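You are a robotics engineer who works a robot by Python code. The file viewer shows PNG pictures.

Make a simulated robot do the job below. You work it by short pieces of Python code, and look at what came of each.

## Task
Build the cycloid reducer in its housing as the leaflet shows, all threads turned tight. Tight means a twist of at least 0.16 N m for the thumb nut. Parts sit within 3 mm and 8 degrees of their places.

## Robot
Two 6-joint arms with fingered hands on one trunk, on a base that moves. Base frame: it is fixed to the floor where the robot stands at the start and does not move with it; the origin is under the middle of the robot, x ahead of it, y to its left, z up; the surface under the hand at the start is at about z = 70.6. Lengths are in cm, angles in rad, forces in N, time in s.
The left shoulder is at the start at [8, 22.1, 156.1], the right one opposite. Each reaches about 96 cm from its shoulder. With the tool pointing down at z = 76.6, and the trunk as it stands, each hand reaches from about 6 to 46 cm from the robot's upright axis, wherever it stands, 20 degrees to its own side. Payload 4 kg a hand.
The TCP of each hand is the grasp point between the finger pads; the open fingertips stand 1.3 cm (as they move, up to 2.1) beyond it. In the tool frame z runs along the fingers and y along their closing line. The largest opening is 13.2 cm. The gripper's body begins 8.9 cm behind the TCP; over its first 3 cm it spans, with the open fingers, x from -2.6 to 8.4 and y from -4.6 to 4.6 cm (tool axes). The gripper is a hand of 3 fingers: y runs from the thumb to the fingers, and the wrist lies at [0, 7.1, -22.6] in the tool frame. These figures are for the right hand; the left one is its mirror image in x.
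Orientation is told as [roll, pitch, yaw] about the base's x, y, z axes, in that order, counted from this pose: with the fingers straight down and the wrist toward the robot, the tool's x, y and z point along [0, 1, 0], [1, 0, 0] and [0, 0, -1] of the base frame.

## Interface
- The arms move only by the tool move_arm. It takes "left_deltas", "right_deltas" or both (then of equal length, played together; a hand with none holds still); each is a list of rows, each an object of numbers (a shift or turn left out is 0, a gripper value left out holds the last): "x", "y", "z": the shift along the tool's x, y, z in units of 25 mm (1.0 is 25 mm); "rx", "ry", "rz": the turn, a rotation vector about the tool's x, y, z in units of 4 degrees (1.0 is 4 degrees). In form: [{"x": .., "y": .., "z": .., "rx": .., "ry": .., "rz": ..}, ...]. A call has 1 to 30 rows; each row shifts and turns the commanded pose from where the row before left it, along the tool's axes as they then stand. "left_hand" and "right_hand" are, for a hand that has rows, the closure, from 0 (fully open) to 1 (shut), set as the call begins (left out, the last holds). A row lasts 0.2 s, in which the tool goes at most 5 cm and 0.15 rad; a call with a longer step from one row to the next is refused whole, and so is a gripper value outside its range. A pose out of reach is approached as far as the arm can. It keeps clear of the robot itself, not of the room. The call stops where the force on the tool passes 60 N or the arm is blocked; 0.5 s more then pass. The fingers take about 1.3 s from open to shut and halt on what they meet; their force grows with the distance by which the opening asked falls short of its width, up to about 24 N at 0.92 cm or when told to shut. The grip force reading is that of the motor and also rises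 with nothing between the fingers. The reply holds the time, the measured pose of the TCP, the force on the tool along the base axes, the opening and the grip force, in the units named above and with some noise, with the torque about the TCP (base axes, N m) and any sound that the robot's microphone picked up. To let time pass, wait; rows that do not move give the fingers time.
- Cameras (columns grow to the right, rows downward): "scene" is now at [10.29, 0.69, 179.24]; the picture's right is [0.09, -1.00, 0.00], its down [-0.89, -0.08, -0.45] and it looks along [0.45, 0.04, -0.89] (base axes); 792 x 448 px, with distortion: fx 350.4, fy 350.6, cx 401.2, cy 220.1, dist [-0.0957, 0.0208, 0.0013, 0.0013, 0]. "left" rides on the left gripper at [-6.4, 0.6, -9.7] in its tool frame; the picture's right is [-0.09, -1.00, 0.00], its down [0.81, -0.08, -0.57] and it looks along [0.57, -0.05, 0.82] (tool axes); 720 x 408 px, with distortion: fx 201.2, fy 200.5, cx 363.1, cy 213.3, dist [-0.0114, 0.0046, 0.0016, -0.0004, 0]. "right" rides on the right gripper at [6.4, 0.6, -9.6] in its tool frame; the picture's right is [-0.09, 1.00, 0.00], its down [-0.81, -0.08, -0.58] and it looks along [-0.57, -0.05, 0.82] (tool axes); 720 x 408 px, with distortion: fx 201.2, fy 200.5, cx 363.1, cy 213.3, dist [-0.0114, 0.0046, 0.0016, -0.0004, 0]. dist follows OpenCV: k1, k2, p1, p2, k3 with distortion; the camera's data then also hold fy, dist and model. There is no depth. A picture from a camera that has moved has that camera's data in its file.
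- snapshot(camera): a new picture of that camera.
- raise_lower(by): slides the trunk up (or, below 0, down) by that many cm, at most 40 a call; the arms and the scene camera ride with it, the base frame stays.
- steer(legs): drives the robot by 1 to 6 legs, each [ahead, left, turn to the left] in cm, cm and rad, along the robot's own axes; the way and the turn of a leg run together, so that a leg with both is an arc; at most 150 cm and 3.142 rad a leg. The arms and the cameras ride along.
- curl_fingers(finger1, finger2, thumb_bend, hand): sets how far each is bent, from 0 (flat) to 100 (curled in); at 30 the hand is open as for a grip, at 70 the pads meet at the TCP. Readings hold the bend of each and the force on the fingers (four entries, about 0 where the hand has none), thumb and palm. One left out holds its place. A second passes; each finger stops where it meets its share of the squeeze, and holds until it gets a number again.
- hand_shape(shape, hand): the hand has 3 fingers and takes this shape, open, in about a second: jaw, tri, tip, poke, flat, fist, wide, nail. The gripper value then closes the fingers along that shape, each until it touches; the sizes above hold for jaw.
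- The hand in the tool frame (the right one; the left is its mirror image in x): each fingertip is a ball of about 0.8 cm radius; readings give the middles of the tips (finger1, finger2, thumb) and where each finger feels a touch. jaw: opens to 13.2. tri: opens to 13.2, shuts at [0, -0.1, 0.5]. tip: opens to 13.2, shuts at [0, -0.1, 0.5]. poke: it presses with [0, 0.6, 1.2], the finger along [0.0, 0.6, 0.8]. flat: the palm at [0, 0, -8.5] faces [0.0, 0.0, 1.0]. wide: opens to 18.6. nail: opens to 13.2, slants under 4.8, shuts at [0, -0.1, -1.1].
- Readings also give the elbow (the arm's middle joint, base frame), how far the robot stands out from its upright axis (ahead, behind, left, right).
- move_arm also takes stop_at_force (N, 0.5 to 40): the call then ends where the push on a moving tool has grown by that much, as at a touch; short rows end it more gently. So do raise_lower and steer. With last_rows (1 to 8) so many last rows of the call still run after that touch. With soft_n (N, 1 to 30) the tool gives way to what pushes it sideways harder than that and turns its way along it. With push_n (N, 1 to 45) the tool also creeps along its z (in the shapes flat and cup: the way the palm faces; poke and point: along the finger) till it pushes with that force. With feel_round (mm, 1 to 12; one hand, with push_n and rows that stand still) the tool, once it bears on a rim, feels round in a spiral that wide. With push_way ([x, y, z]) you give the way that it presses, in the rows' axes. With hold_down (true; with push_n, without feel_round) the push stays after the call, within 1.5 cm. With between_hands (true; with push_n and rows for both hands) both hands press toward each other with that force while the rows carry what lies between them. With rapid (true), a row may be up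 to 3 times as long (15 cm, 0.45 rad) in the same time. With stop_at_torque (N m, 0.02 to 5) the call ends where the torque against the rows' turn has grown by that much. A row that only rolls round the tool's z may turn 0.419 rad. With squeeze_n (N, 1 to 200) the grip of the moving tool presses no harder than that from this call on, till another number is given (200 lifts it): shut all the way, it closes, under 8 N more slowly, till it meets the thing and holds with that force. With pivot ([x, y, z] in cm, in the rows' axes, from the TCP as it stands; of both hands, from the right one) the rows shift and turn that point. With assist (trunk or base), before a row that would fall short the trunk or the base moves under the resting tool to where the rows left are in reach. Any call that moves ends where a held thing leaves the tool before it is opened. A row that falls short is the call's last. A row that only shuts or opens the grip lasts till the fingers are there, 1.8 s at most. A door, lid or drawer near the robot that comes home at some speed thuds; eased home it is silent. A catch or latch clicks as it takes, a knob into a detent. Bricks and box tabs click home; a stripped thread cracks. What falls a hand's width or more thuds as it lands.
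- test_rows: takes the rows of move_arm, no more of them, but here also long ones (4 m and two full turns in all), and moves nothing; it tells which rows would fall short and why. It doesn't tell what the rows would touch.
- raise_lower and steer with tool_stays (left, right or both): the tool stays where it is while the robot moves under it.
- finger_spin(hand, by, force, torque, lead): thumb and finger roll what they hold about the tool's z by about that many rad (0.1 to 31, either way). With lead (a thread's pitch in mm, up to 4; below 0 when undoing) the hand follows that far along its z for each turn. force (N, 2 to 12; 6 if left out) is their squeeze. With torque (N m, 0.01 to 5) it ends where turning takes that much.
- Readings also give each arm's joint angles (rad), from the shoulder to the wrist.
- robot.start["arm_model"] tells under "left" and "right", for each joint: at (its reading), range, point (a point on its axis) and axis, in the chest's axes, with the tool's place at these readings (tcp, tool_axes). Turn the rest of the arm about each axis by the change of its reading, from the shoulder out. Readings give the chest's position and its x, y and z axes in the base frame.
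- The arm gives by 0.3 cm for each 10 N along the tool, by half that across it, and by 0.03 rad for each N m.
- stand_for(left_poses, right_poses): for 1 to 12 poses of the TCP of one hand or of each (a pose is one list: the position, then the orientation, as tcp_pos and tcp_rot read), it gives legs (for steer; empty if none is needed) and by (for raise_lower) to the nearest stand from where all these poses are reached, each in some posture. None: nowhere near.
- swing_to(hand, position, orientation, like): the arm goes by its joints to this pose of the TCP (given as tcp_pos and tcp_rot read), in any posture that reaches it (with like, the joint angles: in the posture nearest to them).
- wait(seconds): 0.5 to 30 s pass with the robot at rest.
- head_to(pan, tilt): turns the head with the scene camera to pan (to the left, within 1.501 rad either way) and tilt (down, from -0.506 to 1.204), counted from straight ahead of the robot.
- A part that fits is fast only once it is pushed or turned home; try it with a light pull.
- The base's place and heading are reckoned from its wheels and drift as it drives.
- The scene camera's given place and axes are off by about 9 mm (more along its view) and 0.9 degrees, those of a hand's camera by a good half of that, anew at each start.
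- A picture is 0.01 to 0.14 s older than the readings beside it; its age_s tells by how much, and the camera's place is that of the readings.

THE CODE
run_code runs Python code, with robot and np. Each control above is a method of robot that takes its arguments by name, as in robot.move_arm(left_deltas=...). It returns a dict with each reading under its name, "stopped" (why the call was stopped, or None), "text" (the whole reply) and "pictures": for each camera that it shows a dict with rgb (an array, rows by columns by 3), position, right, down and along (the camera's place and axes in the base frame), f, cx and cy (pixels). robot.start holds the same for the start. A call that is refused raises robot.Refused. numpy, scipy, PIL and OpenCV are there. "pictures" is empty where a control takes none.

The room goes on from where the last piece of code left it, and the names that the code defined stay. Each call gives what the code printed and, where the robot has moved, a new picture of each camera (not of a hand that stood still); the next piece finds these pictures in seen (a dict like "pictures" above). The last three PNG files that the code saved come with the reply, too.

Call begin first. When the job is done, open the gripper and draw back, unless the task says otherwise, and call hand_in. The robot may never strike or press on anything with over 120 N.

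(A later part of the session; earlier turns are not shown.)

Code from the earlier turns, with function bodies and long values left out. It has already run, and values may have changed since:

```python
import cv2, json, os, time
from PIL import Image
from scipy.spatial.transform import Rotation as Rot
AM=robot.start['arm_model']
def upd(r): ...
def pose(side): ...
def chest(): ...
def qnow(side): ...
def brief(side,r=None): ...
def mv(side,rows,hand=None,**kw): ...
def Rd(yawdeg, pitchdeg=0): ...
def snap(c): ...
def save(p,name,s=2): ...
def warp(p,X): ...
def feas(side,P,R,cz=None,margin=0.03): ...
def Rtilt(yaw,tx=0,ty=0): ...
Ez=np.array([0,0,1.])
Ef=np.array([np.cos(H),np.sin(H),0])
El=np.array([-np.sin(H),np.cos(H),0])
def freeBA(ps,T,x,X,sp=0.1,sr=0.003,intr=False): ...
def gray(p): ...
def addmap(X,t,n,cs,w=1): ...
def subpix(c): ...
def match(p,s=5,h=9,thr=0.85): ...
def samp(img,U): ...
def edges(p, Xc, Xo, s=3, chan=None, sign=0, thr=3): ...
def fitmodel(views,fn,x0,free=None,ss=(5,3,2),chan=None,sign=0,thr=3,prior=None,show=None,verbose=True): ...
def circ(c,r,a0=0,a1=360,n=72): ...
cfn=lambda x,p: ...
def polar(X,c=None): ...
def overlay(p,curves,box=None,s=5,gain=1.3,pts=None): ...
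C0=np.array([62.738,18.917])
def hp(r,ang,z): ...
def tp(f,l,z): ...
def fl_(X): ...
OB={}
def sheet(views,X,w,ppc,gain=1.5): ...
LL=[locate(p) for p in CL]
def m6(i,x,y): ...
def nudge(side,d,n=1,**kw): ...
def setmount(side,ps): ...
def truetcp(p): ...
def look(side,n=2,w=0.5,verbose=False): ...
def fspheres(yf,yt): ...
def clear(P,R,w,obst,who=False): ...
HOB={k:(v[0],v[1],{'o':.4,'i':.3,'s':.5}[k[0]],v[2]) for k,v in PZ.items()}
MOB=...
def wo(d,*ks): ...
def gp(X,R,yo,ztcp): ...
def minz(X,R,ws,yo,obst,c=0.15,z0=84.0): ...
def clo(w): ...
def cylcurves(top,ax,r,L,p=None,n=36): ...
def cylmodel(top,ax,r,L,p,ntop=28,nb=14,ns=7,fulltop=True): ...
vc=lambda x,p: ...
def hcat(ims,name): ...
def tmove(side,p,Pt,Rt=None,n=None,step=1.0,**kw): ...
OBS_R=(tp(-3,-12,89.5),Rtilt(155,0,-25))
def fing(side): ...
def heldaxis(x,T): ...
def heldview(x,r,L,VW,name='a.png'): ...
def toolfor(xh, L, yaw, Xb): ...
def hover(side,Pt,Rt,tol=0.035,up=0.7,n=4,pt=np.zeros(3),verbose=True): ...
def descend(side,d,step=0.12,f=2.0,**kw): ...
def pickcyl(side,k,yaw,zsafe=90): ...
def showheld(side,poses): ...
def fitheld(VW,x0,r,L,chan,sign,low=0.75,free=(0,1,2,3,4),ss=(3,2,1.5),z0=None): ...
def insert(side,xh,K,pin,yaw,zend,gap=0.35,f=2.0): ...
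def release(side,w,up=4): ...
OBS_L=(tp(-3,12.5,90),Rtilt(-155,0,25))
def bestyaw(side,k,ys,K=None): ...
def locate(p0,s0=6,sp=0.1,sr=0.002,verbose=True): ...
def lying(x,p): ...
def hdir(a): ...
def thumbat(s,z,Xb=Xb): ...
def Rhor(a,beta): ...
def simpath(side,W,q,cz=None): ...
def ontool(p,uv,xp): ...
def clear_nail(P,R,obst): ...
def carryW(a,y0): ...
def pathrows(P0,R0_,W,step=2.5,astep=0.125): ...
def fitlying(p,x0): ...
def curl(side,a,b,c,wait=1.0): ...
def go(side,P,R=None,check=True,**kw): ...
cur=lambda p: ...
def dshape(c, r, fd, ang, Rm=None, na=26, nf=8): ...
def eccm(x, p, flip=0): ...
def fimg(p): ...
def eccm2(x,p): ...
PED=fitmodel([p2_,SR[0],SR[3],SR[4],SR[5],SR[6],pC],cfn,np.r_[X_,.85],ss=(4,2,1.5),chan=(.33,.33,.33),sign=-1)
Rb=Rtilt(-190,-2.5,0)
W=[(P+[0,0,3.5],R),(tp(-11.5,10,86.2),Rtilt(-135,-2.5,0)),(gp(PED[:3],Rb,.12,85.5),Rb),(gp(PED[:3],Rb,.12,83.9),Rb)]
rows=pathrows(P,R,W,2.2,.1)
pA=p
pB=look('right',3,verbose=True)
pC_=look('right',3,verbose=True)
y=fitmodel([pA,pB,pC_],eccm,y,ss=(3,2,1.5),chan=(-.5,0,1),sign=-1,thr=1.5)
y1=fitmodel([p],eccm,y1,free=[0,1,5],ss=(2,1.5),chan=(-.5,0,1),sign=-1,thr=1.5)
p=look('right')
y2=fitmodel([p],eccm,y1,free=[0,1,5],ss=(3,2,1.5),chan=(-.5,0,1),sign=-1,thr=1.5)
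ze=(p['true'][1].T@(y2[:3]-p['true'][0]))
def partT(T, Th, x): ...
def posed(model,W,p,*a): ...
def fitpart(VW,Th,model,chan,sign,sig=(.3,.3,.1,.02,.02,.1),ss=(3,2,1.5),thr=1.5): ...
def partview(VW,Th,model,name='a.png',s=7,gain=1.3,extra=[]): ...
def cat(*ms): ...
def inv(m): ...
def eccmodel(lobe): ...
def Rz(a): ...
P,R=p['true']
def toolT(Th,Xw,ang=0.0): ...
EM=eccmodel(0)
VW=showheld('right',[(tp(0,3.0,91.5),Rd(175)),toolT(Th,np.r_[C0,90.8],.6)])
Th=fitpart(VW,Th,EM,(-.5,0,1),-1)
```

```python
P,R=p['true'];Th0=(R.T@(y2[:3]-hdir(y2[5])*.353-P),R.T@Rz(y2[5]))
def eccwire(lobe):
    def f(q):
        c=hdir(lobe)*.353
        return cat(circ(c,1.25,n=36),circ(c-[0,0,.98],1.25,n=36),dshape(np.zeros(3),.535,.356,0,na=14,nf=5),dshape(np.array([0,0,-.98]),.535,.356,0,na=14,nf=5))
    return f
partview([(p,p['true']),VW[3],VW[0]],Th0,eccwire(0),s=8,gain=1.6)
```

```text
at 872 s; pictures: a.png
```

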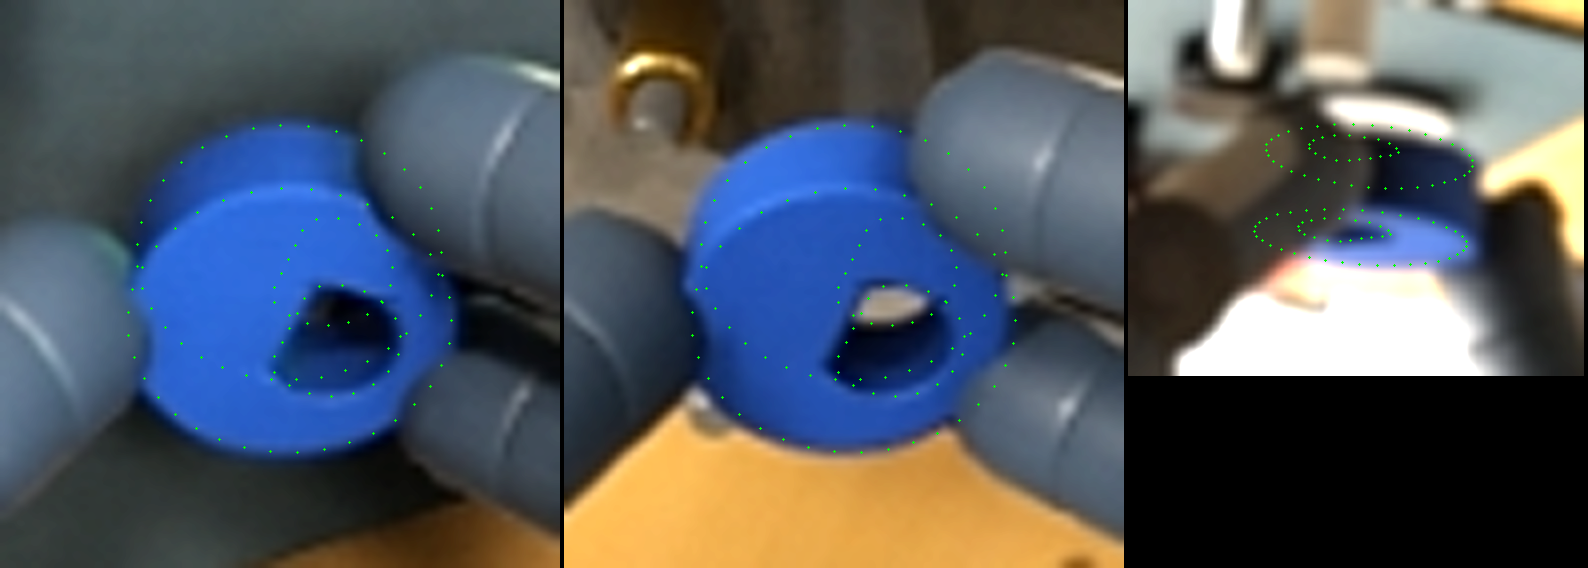

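```python
def eccmodel(lobe):
    def f(q):
        c=hdir(lobe)*.353
        return cat(tuple(v[:44] for v in cylmodel(c,Ez,1.265,.98,q,ntop=28,nb=16,fulltop=False)),inv(dshape(np.zeros(3),.535,.356,0,na=20,nf=12)))
    return f
EM=eccmodel(0)
SG=(.3,.3,.01,.002,.002,.1)
Th=fitpart([VW[1],VW[3]],Th0,EM,(-.7,0,1),-1,sig=SG);print(Th[0],np.degrees(Rot.from_matrix(Rd(118)@Th[1]).as_rotvec()))
Pt,Rt=toolT(Th,np.r_[C0,88.2+1.0+.3],.6);print(Pt,[clear(np.r_[Pt[:2],z],Rt,2.8,wo(HOB,'s'),True) for z in (87.6,87.3,87.0)])
go('right',Pt+[0,0,.9],Rt)
p=look('right');Th=fitpart([(p,p['true'])],Th,EM,(-.7,0,1),-1,sig=SG,ss=(2,1.5))
Pt,Rt=toolT(Th,np.r_[C0,88.2+1.0+.3],.6)
p=hover('right',Pt,Rt,tol=.03,n=5);po=look('left',3)
Th=fitpart([(p,p['true'])],Th,EM,(-.7,0,1),-1,sig=SG,ss=(2,1.5));Wp=partT(p['true'],Th,np.zeros(6));print('hole - shaft',Wp[0]-np.r_[C0,89.2],np.degrees(Rot.from_matrix(Wp[1]).as_rotvec()))
partview([(p,p['true']),(po,p['true'])],Th,eccwire(0),s=9,gain=1.6,extra=[dshape(np.r_[C0,88.2],.5,.3,.6)[0]])
```

```text
fit [-0.011, -0.086, 0.009, -0.0, -0.001, 0.227] n 126 med 0.34
[-0.113  0.528  0.074] [-0.112  0.165 13.263]
[62.715 18.377 89.574] [(0.35, 'i2'), (0.07, 'i2'), (-0.19, 'i2')]
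fit [0.012, -0.022, 0.003, -0.0, -0.001, -0.097] n 69 med 0.17
 hover err [-0.037 -0.05  -0.041] [0.8 2.3 0.9] n 81
 hover err [-0.01   0.031  0.028] [0.6 2.6 1.2] n 81
 hover err [-0.002 -0.003  0.013] [0.6 2.6 1.2] n 81
fit [-0.0, 0.0, -0.001, -0.0, -0.0, -0.026] n 69 med 0.13
hole - shaft [0.003 0.003 0.285] [-0.04  -0.166 -0.941]
at 880 s; pictures: scene, right, a.png
```

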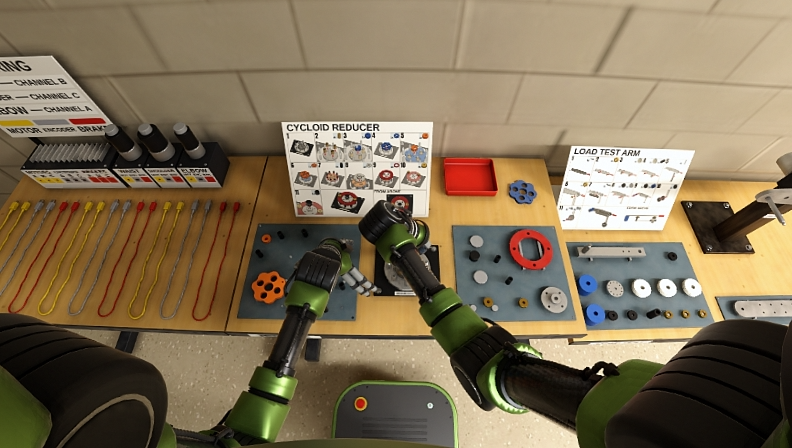

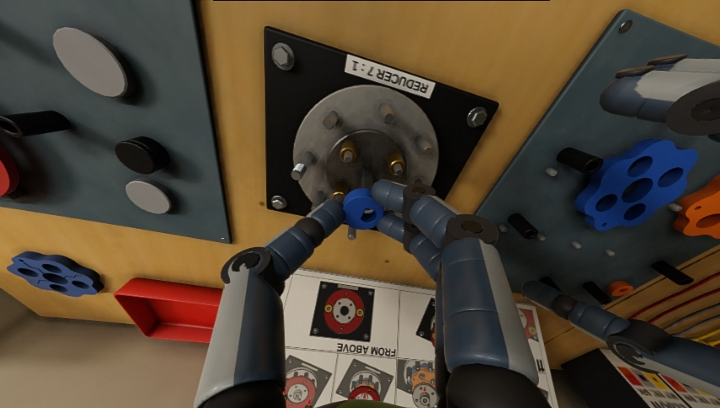

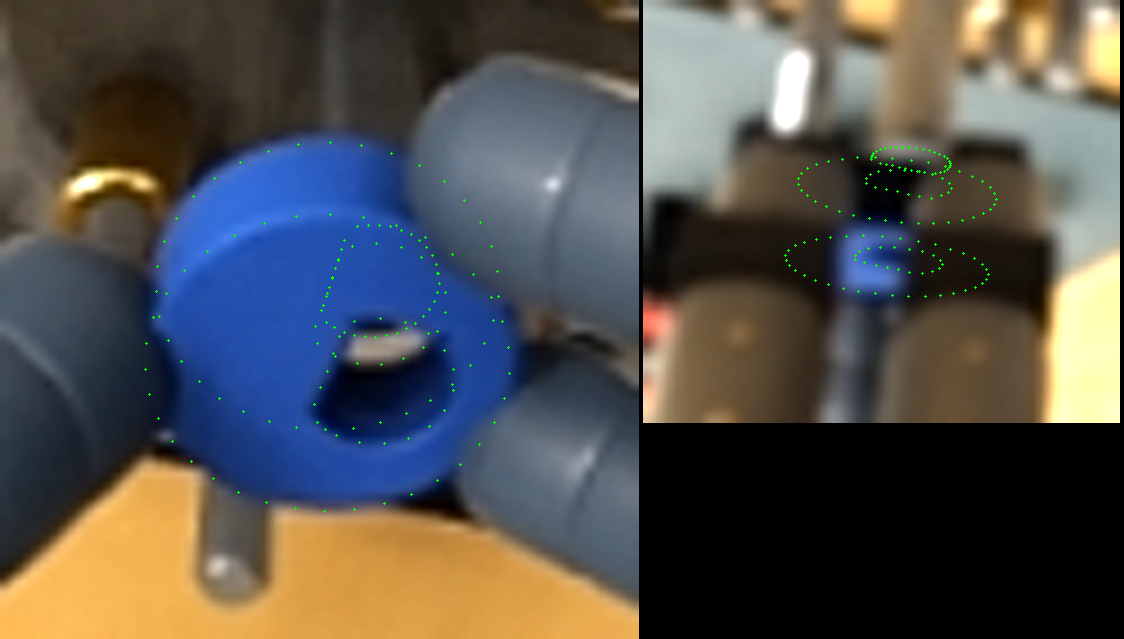

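```python
def rectpart(p,Wp,curves,w=3.6,ppc=170,gain=1.6,z=0):
    U,Vv=np.meshgrid((np.arange(int(w*ppc))+.5)/ppc-w/2,(np.arange(int(w*ppc))+.5)/ppc-w/2)
    G=(-U[...,None]*El-Vv[...,None]*Ef+[0,0,z])@Wp[1].T+Wp[0]
    im=np.clip(warp(p,G)*float(gain),0,255).astype('u1')
    for c in curves:
        for X_ in c: cv2.circle(im,(int((-X_@El+w/2)*ppc),int((-X_@Ef+w/2)*ppc)),2,(0,255,0),-1)
    return im
cur=[circ(hdir(0)*.353,1.265,n=48)[0],dshape(np.zeros(3),.535,.356,0,na=16,nf=7)[0]]
p5=look('right',6)
hcat([rectpart(q,partT(T,Th,np.zeros(6)),cur) for q,T in (VW[1],(p5,p5['true']))],'a.png')
```

```text
at 881 s; pictures: scene, a.png
```

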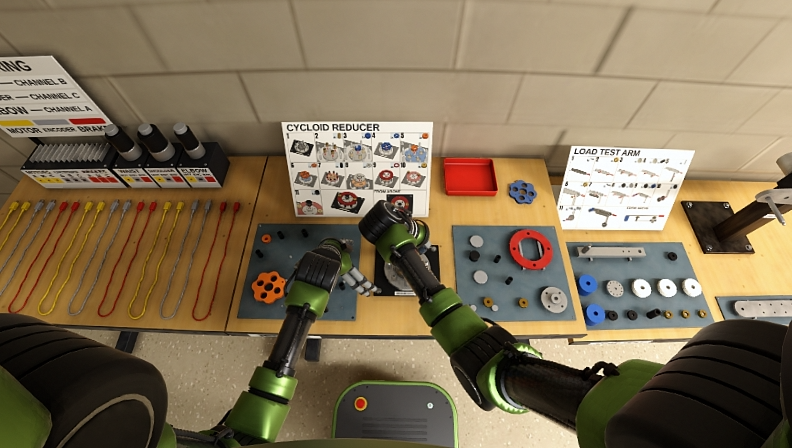

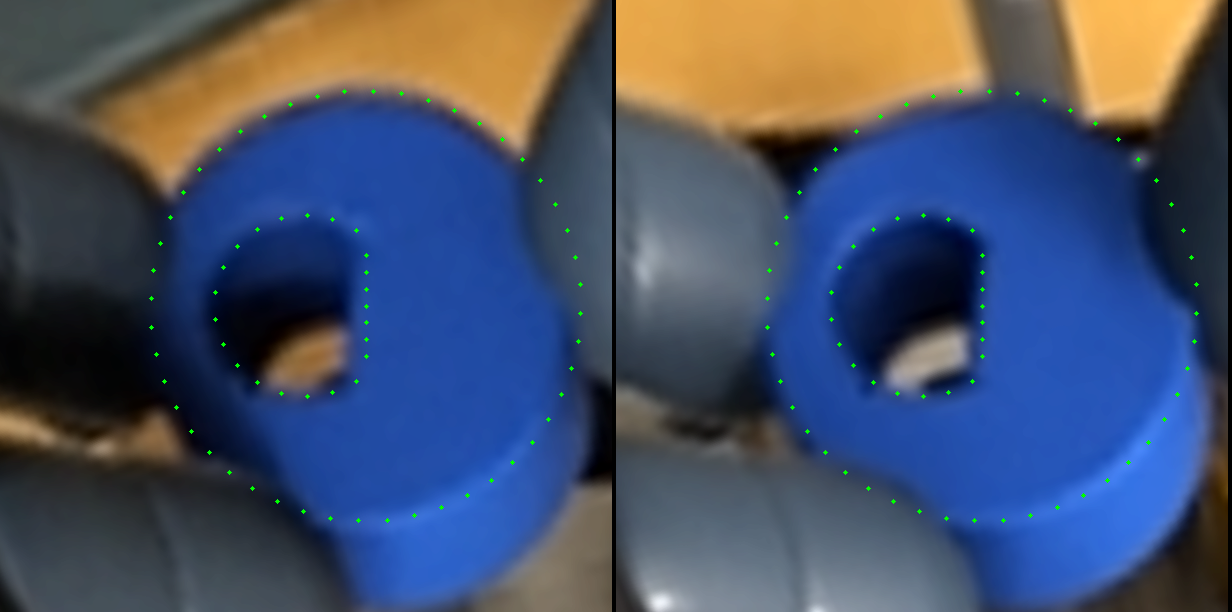

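```python
mv('right',[dict(rz=-1.5/4)])
r=descend('right',0.9,step=.08,f=3);fing('right')
p=look('right');Wp=partT(p['true'],Th,np.zeros(6));print('hole - shaft',Wp[0]-np.r_[C0,89.2],np.degrees(Rot.from_matrix(Wp[1]).as_rotvec()))
hcat([rectpart(p,Wp,cur)],'a.png')
```

```text
right t 884.3 pos [62.81, 18.34, 88.65] rot [-0.005, 0.0, 1.864] F [-0.1, -1.0, 0.4] T [-0.03, 0.0, -0.02] w 1.74 g 8.6 stop None
  w 1.74 g 8.6 tips [[1.18, 1.59, 0.45], [-1.2, 1.74, 0.61], [0.01, -1.73, 0.46]] ff [4.1, 5.6, 0.1, 0.1, 10.1, 0.0] touch [[0.83, 1.08, 0.53], [-0.81, 1.19, 0.52], [-0.11, -1.16, 0.39]]
hole - shaft [ 0.003 -0.048 -0.541] [-0.042 -0.09   0.579]
at 885 s; pictures: scene, right, a.png
```

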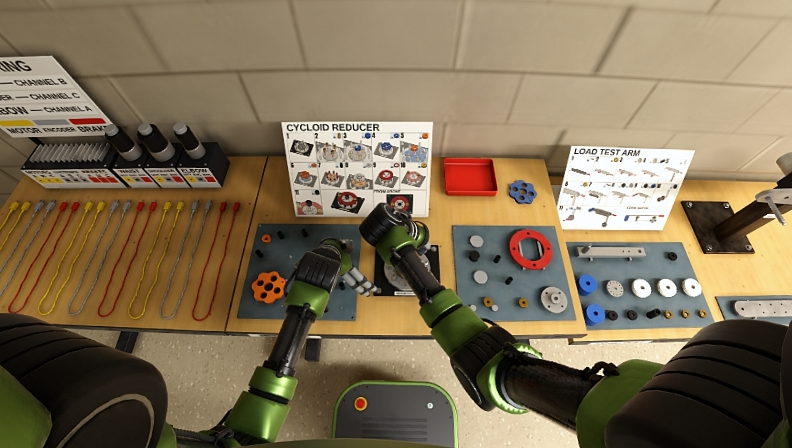

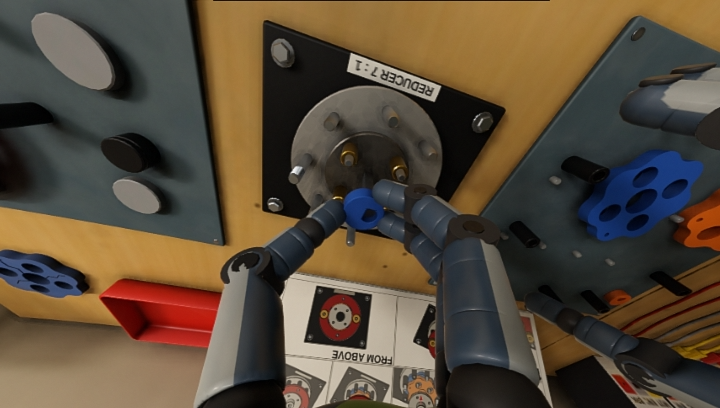

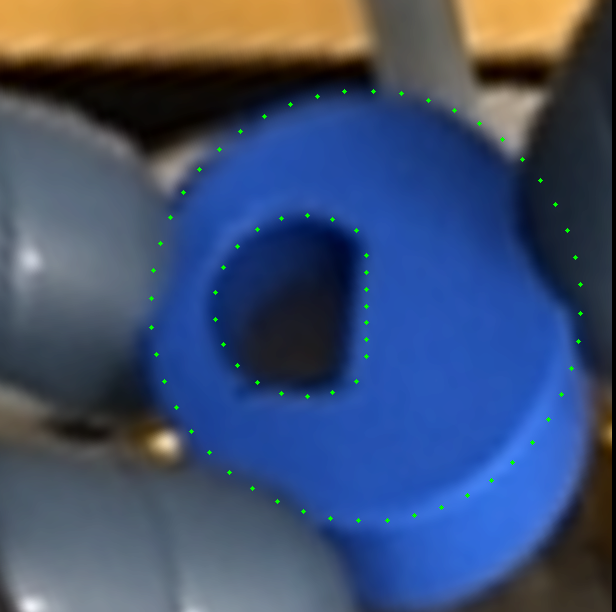

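```python
r=descend('right',1.2,step=.1,f=3);fing('right')
mv('right',[{}],hand=clo(3.2),squeeze_n=200);upd(robot.wait(seconds=0.7));fing('right')
nudge('right',[0,0,4],n=5,stop_at_force=3)
go('right',tp(2,1,91.5),Rd(125),hand=0.3);pa=look('right',3)
go('right',tp(0,2,91),Rd(185));pb_=look('right',3)
y=fitmodel([pa,pb_],cfn,np.r_[hp(.353,0,84.0),1.26],ss=(4,2,1.5),chan=(-.7,0,1),sign=-1,thr=1.5);print(polar(y,C0))
hcat([overlay(q,[circ(y[:3],y[3],n=24)[0],circ(np.r_[C0,83],3.6,n=24)[0]],s=6,gain=1.6) for q in (pa,pb_)],'a.png')
```

```text
right t 887.5 pos [62.79, 18.41, 87.56] rot [-0.005, 0.0, 1.864] F [-0.9, -1.6, 0.8] T [-0.01, 0.01, 0.03] w 1.74 g 8.7 stop None
  w 1.74 g 8.7 tips [[1.22, 1.5, 0.49], [-1.2, 1.74, 0.61], [0.01, -1.73, 0.46]] ff [4.7, 5.7, 0.0, 0.0, 9.9, 0.0] touch [[0.83, 1.05, 0.52], [-0.8, 1.23, 0.46], [-0.08, -1.24, 0.34]]
  w 3.12 g 0.0 tips [[1.19, 2.37, 0.5], [-1.11, 2.36, 0.62], [0.01, -2.56, 0.41]] ff [0.0, 0.0, 0.1, 0.0, 0.1, 0.1] touch None
fit [62.648, 18.537, 84.052, 1.259] n 137 med 0.13
(0.39, -7.69)
at 897 s; pictures: scene, right, a.png
```

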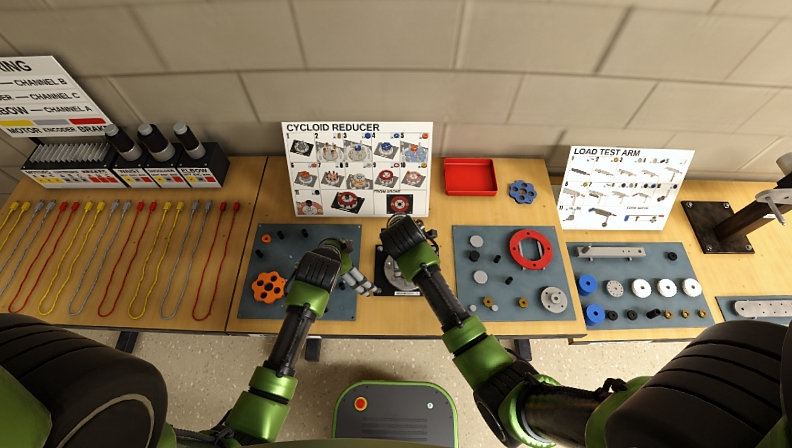

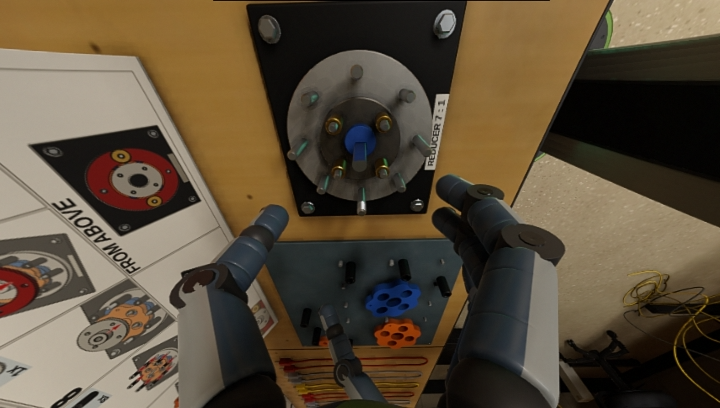

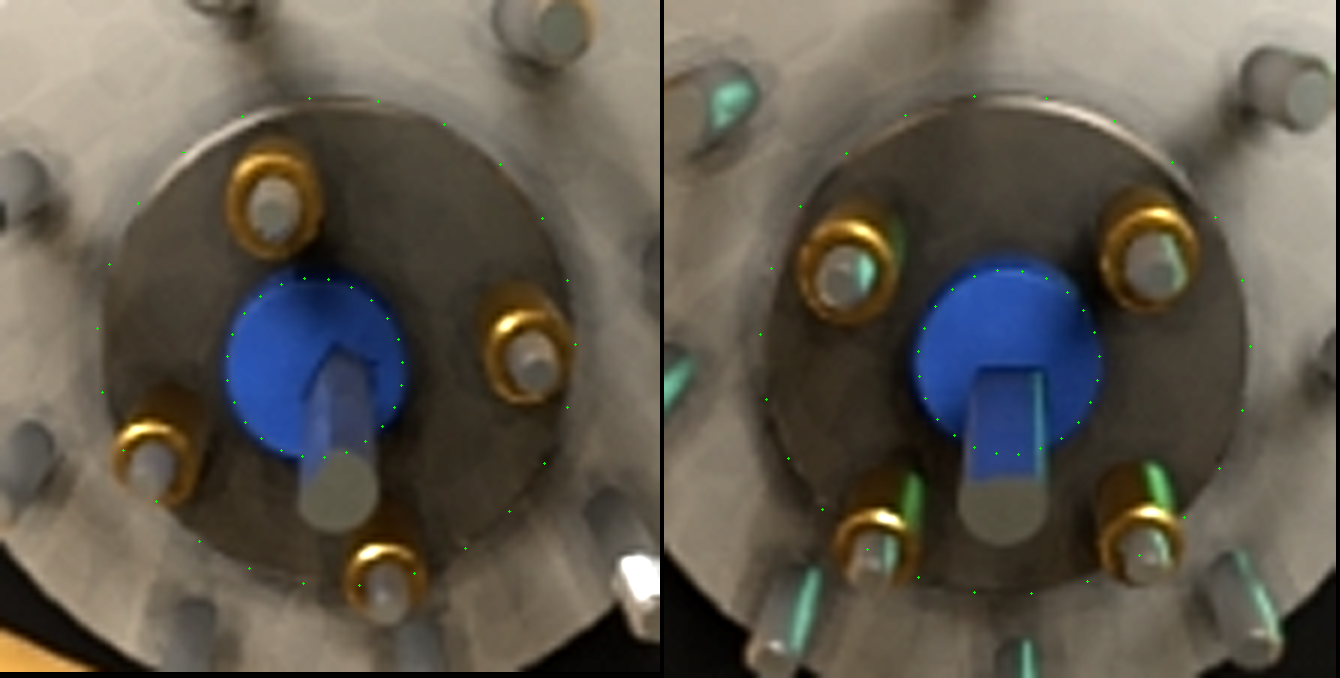

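```python
EV=[pa,pb_]
go('right',tp(-3,-10,92),Rtilt(150,0,-15),hand=0);go('right',*OBS_R)
DB=[]
for yaw,ty,o,z in ((-160,-15,1,89.5),(-125,-20,2,89),(-90,0,-3,89)):
    R=Rtilt(yaw,0,ty);go('left',np.r_[(OB['discB']+Rd(yaw)[:,0]*o)[:2],z+1],R);DB.append(look('left',3,verbose=True))
def discloc(sh,n=84,zb=None):
    # local frame: origin on the top face, mark at housing angle 0
    r0,a1,a2,a3,rb,rh,Rh_=sh[:7];a=np.linspace(0,2*np.pi,n,endpoint=False)
    r=r0+a1*np.cos(7*a)+a2*np.cos(14*a)+a3*np.cos(21*a);dr=-7*a1*np.sin(7*a)-14*a2*np.sin(14*a)-21*a3*np.sin(21*a)
    U=np.array([hdir(v) for v in np.degrees(a)]);Vv=np.cross(Ez,U);X=r[:,None]*U;Tg=dr[:,None]*U+r[:,None]*Vv;Tg/=np.linalg.norm(Tg,axis=1)[:,None]
    return [(X,np.cross(Tg,Ez),Tg),inv(circ([0,0,0],rb,n=24))]+[inv(circ(hdir(45+90*k)*Rh_,rh,n=20)) for k in range(4)]
def discfn(x,p):
    R=Rot.from_rotvec([x[3],x[4],0]).as_matrix()@Rz(x[5]);X,N,Tg=cat(*discloc(x[6:]));return X@R.T+x[:3],N@R.T,Tg@R.T
x0=np.r_[OB['discB'],0,0,90,4.55,.38,-.04,0,1.3,.97,2.7]
xd=fitmodel(DB+[LL[2],LL[3]],discfn,x0,free=range(6),ss=(8,6,4),chan=(-.5,0,1),sign=-1)
xd=fitmodel(DB+[LL[2],LL[3]],discfn,xd,ss=(3,2,1.5),chan=(-.5,0,1),sign=-1)
hcat([overlay(p,[discfn(xd,p)[0]],s=3.3,gain=1.3) for p in DB],'a.png')
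x0=np.r_[OB['discO'],0,0,24,xd[6:]]
xdo=fitmodel([LL[0],LL[1],LL[3]],discfn,x0,free=range(6),ss=(8,6,4,2),chan=(1,0,-.5),sign=-1)
```

```text
loc n 19 table 10 med 0.34 dpos [-0.029 -0.067 -0.022] drot [-0.8  1.3 -0.9] sd 0.057
loc n 14 table 4 med 0.16 dpos [-0.124 -0.046 -0.061] drot [-0.5  1.7  1. ] sd 0.045
loc n 36 table 13 med 0.24 dpos [-0.107  0.006  0.029] drot [-1.   1.2  0.1] sd 0.045
fit [60.161, 45.377, 82.264, -0.023, -0.164, 89.174, 4.55, 0.38, -0.04, 0.0, 1.3, 0.97, 2.7] n 936 med 0.61
fit [60.164, 45.376, 82.418, -0.015, -0.148, 89.231, 4.413, 0.346, -0.035, -0.005, 1.328, 0.998, 2.696] n 936 med 0.13
fit [59.617, 58.193, 82.263, 0.099, -0.009, 25.107, 4.413, 0.346, -0.035, -0.005, 1.328, 0.998, 2.696] n 507 med 0.10
at 907 s; pictures: scene, right, left, a.png
```

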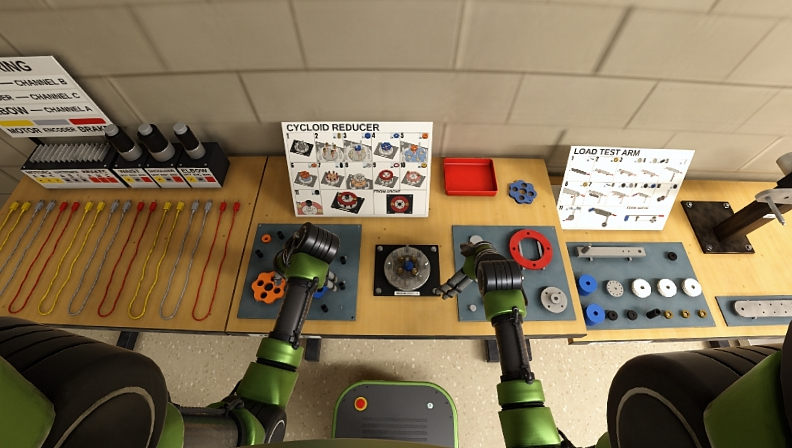

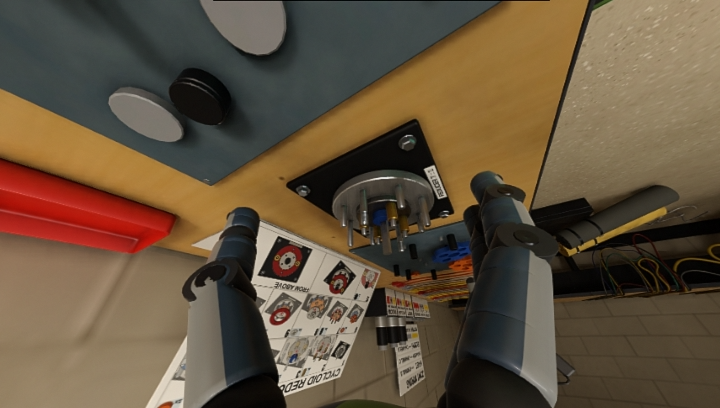

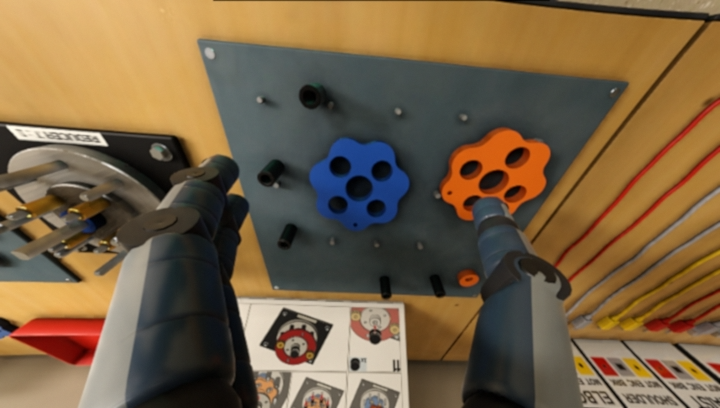

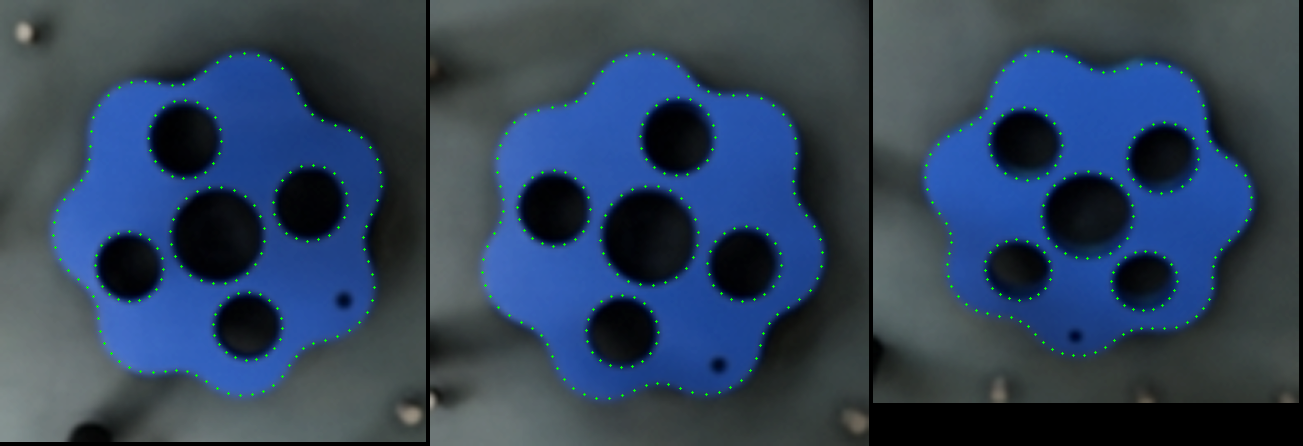

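```python
SH=xd[6:].copy()
OL=discloc(SH,720)[0][0]
def ballpos(ang,lat,r):
    d=hdir(ang);n=np.cross(Ez,d)
    for s in np.arange(6.5,3,-0.01):
        if np.linalg.norm(OL-(d*s+n*lat),axis=1).min()<r: return s
yf=ballpos(0,1.2,.75);yt=ballpos(180,0,.8);print(yf,yt)
WD=yf+yt-1.68;YO=(yt-yf)/2+0.04;print('width',WD,'disc middle at tool y',YO)
HOB['ecc']=(*hp(.35,0,0)[:2],1.28,84.05)
for nm,c,mark in (('blue',hp(.35,0,0),180.85),('orange',hp(.35,180,0),0.85)):
    print(nm,[(round((mark+51.43*k-90+180)%360-180,1),float(minz(c,Rd(mark+51.43*k-90),(WD,WD+.6),YO,wo(HOB,'s','ecc'),c=.1))) for k in range(7)])
MOB.pop('eccB');MOB['discO']=(xdo[0],xdo[1],4.75,82.6)
def discR(x): return Rot.from_rotvec([x[3],x[4],0]).as_matrix()
def discgrip(x,yaw,depth):
    R=discR(x)@Rd(yaw);return x[:3]-R@np.array([0,YO,0.45-depth]),R
for yaw in (-155.1,-103.7,-52.2):
    P,R=discgrip(xd,yaw,.2);print(yaw,clear(P,R,WD+1,wo(MOB,'discB'),True),feas('left',P,R),[(P+R@np.array(t))[2].round(2) for t in ([1.2,yf+YO,1.55],[-1.2,yf+YO,1.55],[0,YO-yt,1.55])])
for yaw in (-115.7,-64.3):
    P,R=discgrip(xd,yaw,.2);print(yaw,clear(P,R,WD+1,wo(MOB,'discB'),True),feas('left',P,R),[(P+R@np.array(t))[2].round(2) for t in ([1.2,yf+YO,1.55],[-1.2,yf+YO,1.55],[0,YO-yt,1.55])],feas('left',np.r_[C0,90],Rd(yaw)),feas('left',np.r_[C0,90],Rd(yaw),156))
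```

```text
5.120000000000029 4.830000000000036
width 8.270000000000065 disc middle at tool y -0.1049999999999969
blue [(90.9, 88.0), (142.3, 86.5), (-166.3, 87.4), (-114.9, 87.7), (-63.4, 87.7), (-12.0, 87.4), (39.4, 86.5)]
orange [(-89.2, 88.0), (-37.7, 86.5), (13.7, 87.4), (65.1, 87.7), (116.6, 87.7), (168.0, 87.4), (-140.6, 86.5)]
-155.1 (-0.81, 'r1') [array([-0.067, -0.272,  0.   ,  1.625, -0.554, -0.644, -2.29 ])] [np.float64(80.52), np.float64(80.37), np.float64(81.78)]
-103.7 (-0.94, 'r2') [array([-0.183, -0.143,  0.   ,  1.533, -0.759, -1.292, -1.392])] [np.float64(81.13), np.float64(80.78), np.float64(81.3)]
-52.2 (1.44, 'r3') [array([-0.119,  0.004,  0.   ,  1.407, -0.502, -1.774, -0.762])] [np.float64(81.74), np.float64(81.46), np.float64(80.69)]
-115.7 (-0.02, 'r2') [array([-0.175, -0.18 ,  0.   ,  1.561, -0.775, -1.146, -1.548])] [np.float64(80.96), np.float64(80.64), np.float64(81.44)] [array([-0.687,  0.313,  0.   ,  1.217, -0.679, -1.692, -1.361])] [array([-0.687,  0.339,  0.   ,  1.065, -0.674, -1.594, -1.282])]
-64.3 (1.26, 'r2') [array([-0.145, -0.026,  0.   ,  1.435, -0.586, -1.684, -0.914])] [np.float64(81.62), np.float64(81.3), np.float64(80.82)] [] [array([-0.615,  0.529,  0.   ,  0.763, -0.336, -1.907, -0.518])]
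at 907 s; pictures: none, as the robot has not moved
```

```python
import inspect, time
a=snap('scene');b=snap('left');c=snap('right')
save(a,'a.png',1.8);save(b,'b.png',2);save(c,'c.png',2)
```

```text
at 907 s; pictures: a.png, b.png, c.png
```

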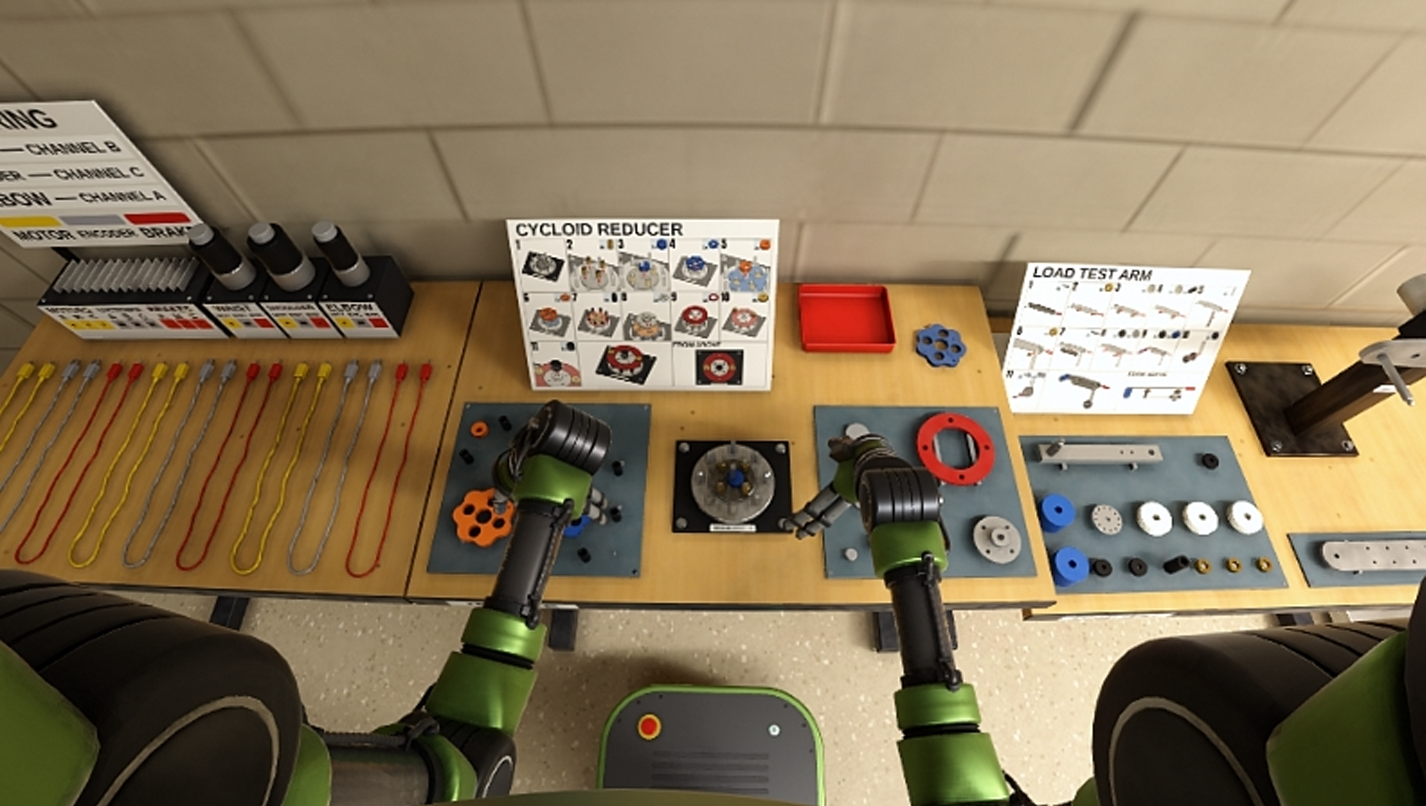

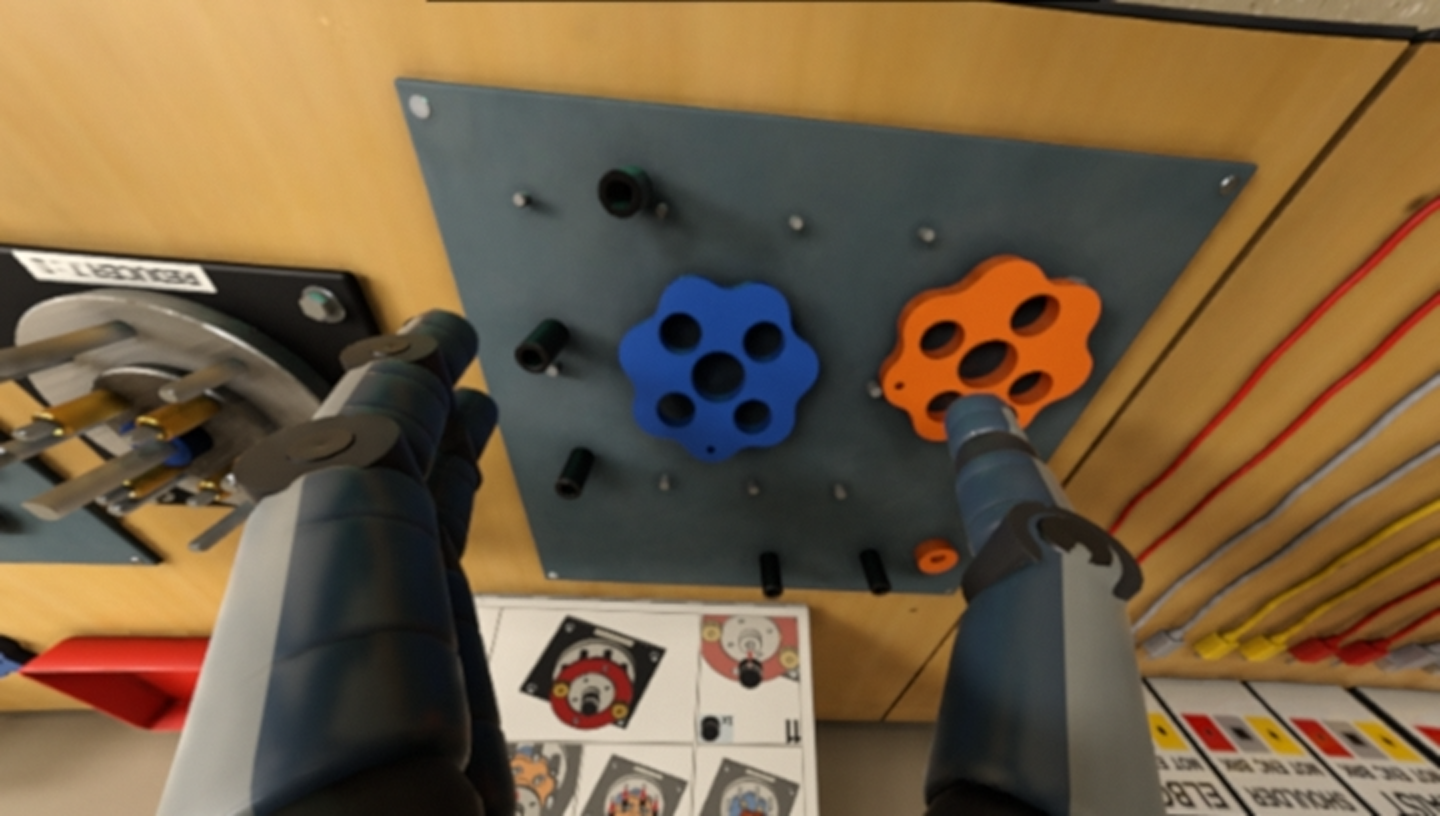

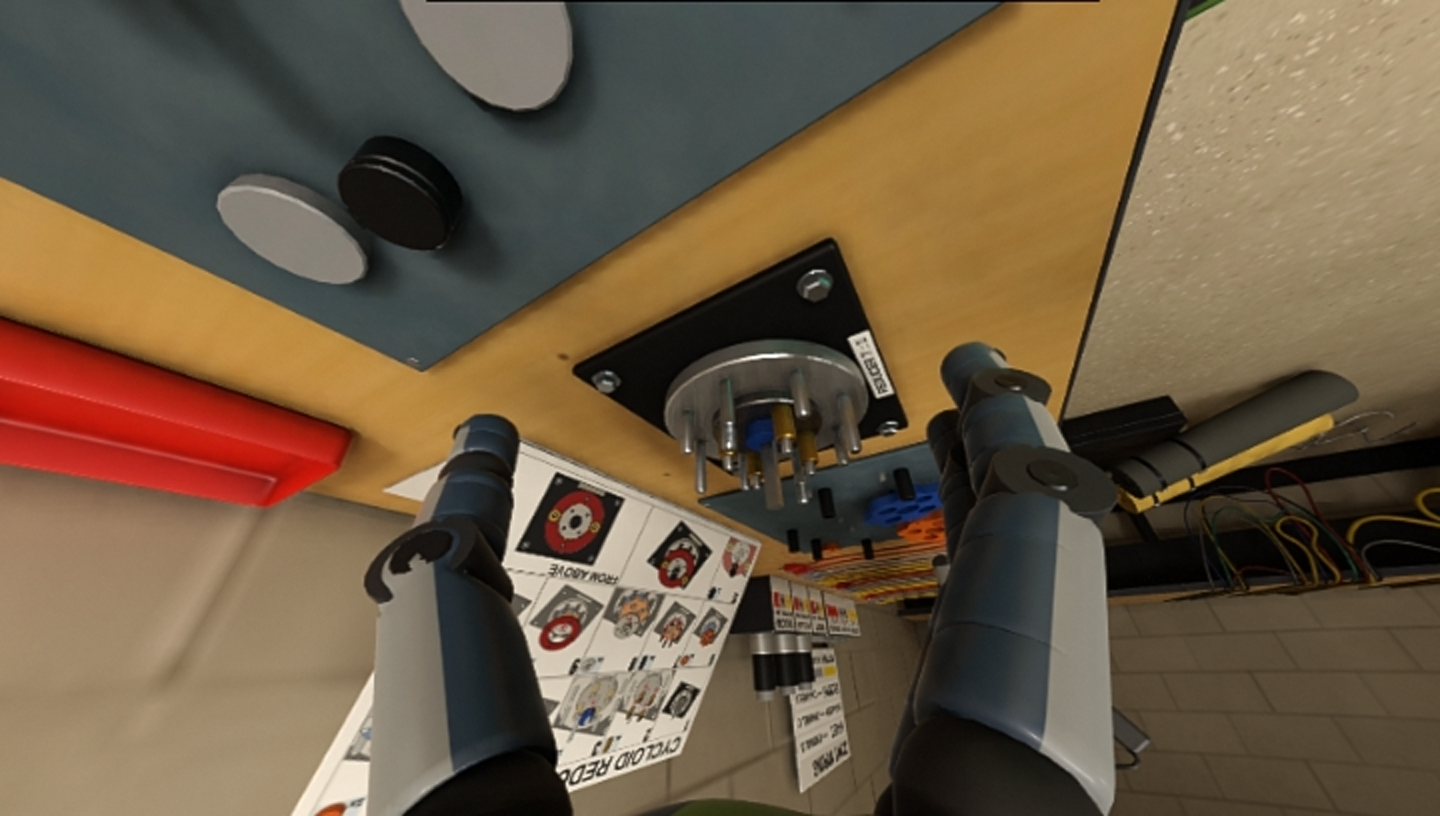

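```python
print(chest()[0], qnow('left'), qnow('right'))
print(AM['left']['range'])
for cz in (152.1,155,157,158.5):
    print('cz',cz)
    for yaw in (-52.2,):
        P,R=discgrip(xd,yaw,0.5);print(' pick',yaw,[np.round(q,2).tolist() for q in feas('left',P,R,cz)])
    for yaw in (39.4,142.3,-12,-63.4,-114.9,-166.3):
        for z in (86.5,91.5):
            print(' place',yaw,z,[np.round(q,2).tolist() for q in feas('left',hp(.35,0,z),Rd(yaw),cz)])
```

```text
[ 14.52  26.45 152.2 ] [-0.178 -0.136  0.     1.759 -0.7   -1.724 -1.468] [-0.058 -0.283  0.     1.817 -0.028 -0.735 -2.473]
[[-1.8675, 1.8675], [-1.15192, 2.16421], [0.0, 0.0], [0.03491, 2.56563], [-2.86234, 2.86234], [-2.00713, 2.00713], [-3.00197, 3.00197]]
cz 152.1
 pick -52.2 [[-0.12, 0.01, 0.0, 1.4, -0.5, -1.77, -0.76]]
 place 39.4 86.5 [[-0.42, 0.4, 0.0, 0.99, 0.62, -1.72, 1.09]]
 place 39.4 91.5 [[-0.42, 0.36, 0.0, 1.19, 0.64, -1.85, 1.19]]
 place 142.3 86.5 [[-0.53, 0.09, 0.0, 1.41, 0.11, -0.81, 2.97]]
 place 142.3 91.5 [[-0.53, 0.08, 0.0, 1.57, 0.1, -0.96, 2.99]]
 place -12 86.5 [[-0.51, 0.56, 0.0, 0.72, 0.2, -1.95, 0.31]]
 place -12 91.5 []
 place -63.4 86.5 [[-0.62, 0.53, 0.0, 0.77, -0.33, -1.92, -0.5]]
 place -63.4 91.5 []
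 place -114.9 86.5 [[-0.69, 0.35, 0.0, 1.07, -0.67, -1.61, -1.27]]
 place -114.9 91.5 [[-0.69, 0.32, 0.0, 1.26, -0.68, -1.74, -1.37]]
 place -166.3 86.5 [[-0.67, 0.16, 0.0, 1.33, -0.6, -1.09, -2.06]]
 place -166.3 91.5 [[-0.67, 0.14, 0.0, 1.49, -0.57, -1.22, -2.15]]
cz 155
 pick -52.2 [[-0.12, 0.03, 0.0, 1.28, -0.49, -1.69, -0.71]]
 place 39.4 86.5 [[-0.42, 0.44, 0.0, 0.83, 0.61, -1.62, 1.03]]
 place 39.4 91.5 [[-0.42, 0.38, 0.0, 1.08, 0.63, -1.77, 1.14]]
 place 142.3 86.5 [[-0.53, 0.11, 0.0, 1.3, 0.12, -0.72, 2.95]]
 place 142.3 91.5 [[-0.53, 0.08, 0.0, 1.48, 0.11, -0.88, 2.98]]
 place -12 86.5 [[-0.51, 0.66, 0.0, 0.44, 0.19, -1.78, 0.27]]
 place -12 91.5 []
 place -63.4 86.5 [[-0.62, 0.61, 0.0, 0.53, -0.31, -1.77, -0.45]]
 place -63.4 91.5 []
 place -114.9 86.5 [[-0.69, 0.38, 0.0, 0.93, -0.67, -1.53, -1.21]]
 place -114.9 91.5 [[-0.69, 0.33, 0.0, 1.15, -0.67, -1.67, -1.32]]
 place -166.3 86.5 [[-0.67, 0.18, 0.0, 1.21, -0.64, -1.02, -2.0]]
 place -166.3 91.5 [[-0.67, 0.15, 0.0, 1.4, -0.59, -1.15, -2.1]]
cz 157
 pick -52.2 [[-0.12, 0.06, 0.0, 1.19, -0.49, -1.63, -0.68]]
 place 39.4 86.5 [[-0.42, 0.48, 0.0, 0.7, 0.61, -1.55, 0.97]]
 place 39.4 91.5 [[-0.42, 0.4, 0.0, 0.99, 0.62, -1.72, 1.09]]
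 place 142.3 86.5 [[-0.53, 0.13, 0.0, 1.22, 0.13, -0.66, 2.94]]
 place 142.3 91.5 [[-0.53, 0.09, 0.0, 1.41, 0.11, -0.82, 2.97]]
 place -12 86.5 []
 place -12 91.5 [[-0.51, 0.56, 0.0, 0.73, 0.21, -1.96, 0.31]]
 place -63.4 86.5 []
 place -63.4 91.5 [[-0.62, 0.53, 0.0, 0.77, -0.33, -1.93, -0.5]]
 place -114.9 86.5 [[-0.69, 0.42, 0.0, 0.81, -0.67, -1.46, -1.15]]
 place -114.9 91.5 [[-0.69, 0.35, 0.0, 1.07, -0.67, -1.62, -1.28]]
 place -166.3 86.5 [[-0.67, 0.2, 0.0, 1.12, -0.66, -0.96, -1.95]]
 place -166.3 91.5 [[-0.67, 0.16, 0.0, 1.33, -0.6, -1.09, -2.06]]
cz 158.5
 pick -52.2 [[-0.12, 0.08, 0.0, 1.11, -0.49, -1.58, -0.66]]
 place 39.4 86.5 [[-0.42, 0.53, 0.0, 0.56, 0.62, -1.47, 0.92]]
 place 39.4 91.5 [[-0.42, 0.41, 0.0, 0.92, 0.62, -1.67, 1.06]]
 place 142.3 86.5 [[-0.53, 0.15, 0.0, 1.15, 0.14, -0.61, 2.93]]
 place 142.3 91.5 [[-0.53, 0.1, 0.0, 1.36, 0.12, -0.77, 2.96]]
 place -12 86.5 []
 place -12 91.5 [[-0.51, 0.6, 0.0, 0.61, 0.2, -1.88, 0.29]]
 place -63.4 86.5 []
 place -63.4 91.5 [[-0.62, 0.56, 0.0, 0.67, -0.32, -1.86, -0.48]]
 place -114.9 86.5 [[-0.69, 0.45, 0.0, 0.7, -0.68, -1.41, -1.11]]
 place -114.9 91.5 [[-0.69, 0.36, 0.0, 1.0, -0.67, -1.57, -1.24]]
 place -166.3 86.5 [[-0.67, 0.22, 0.0, 1.05, -0.69, -0.92, -1.91]]
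 place -166.3 91.5 [[-0.67, 0.17, 0.0, 1.27, -0.62, -1.06, -2.03]]
at 907 s; pictures: none, as the robot has not moved
```

```python
side='left'
P,R=discgrip(xd,-52.2,0.4)
print('clear',[ (w,clear(P,R,w,wo(MOB,'discB','disc'),True)) for w in (8.3,9.4,10)], [k for k in MOB if 'isc' in k])
go(side,P+[0,0,5],R,hand=clo(9.6))
go(side,P-R[:,2]*2.2,R,step=1)
p=look(side,3,verbose=True);fing(side)
x=fitmodel([p],discfn,xd,free=[0,1,5],chan=(-1,0,1),sign=-1,ss=(4,2,1.5))
print(x[:6]-xd[:6], xd[:6])
Image.fromarray(overlay(p,[discfn(x,p)[0]],s=4,gain=1.5)).save('a.png')
pD1=p
```

```text
clear [(8.3, (1.75, 'r3')), (9.4, (1.31, 'r3')), (10, (1.03, 'r3'))] ['discB', 'discO']
loc n 16 table 3 med 0.22 dpos [ 0.001 -0.027  0.06 ] drot [ 0.9 -1.5 -1.5] sd 0.052
  w 9.66 g 0.0 tips [[-1.17, 5.66, 0.56], [1.25, 5.62, 0.47], [-0.01, -5.66, 0.36]] ff [0.0, 0.0, 0.0, 0.0, 0.0, 0.1] touch None
fit [60.152, 45.436, 82.418, -0.015, -0.148, 89.064, 4.413, 0.346, -0.035, -0.005, 1.328, 0.998, 2.696] n 188 med 0.10
[-0.011  0.06   0.     0.     0.    -0.166] [60.164 45.376 82.418 -0.015 -0.148 89.231]
at 911 s; pictures: scene, left, a.png
```

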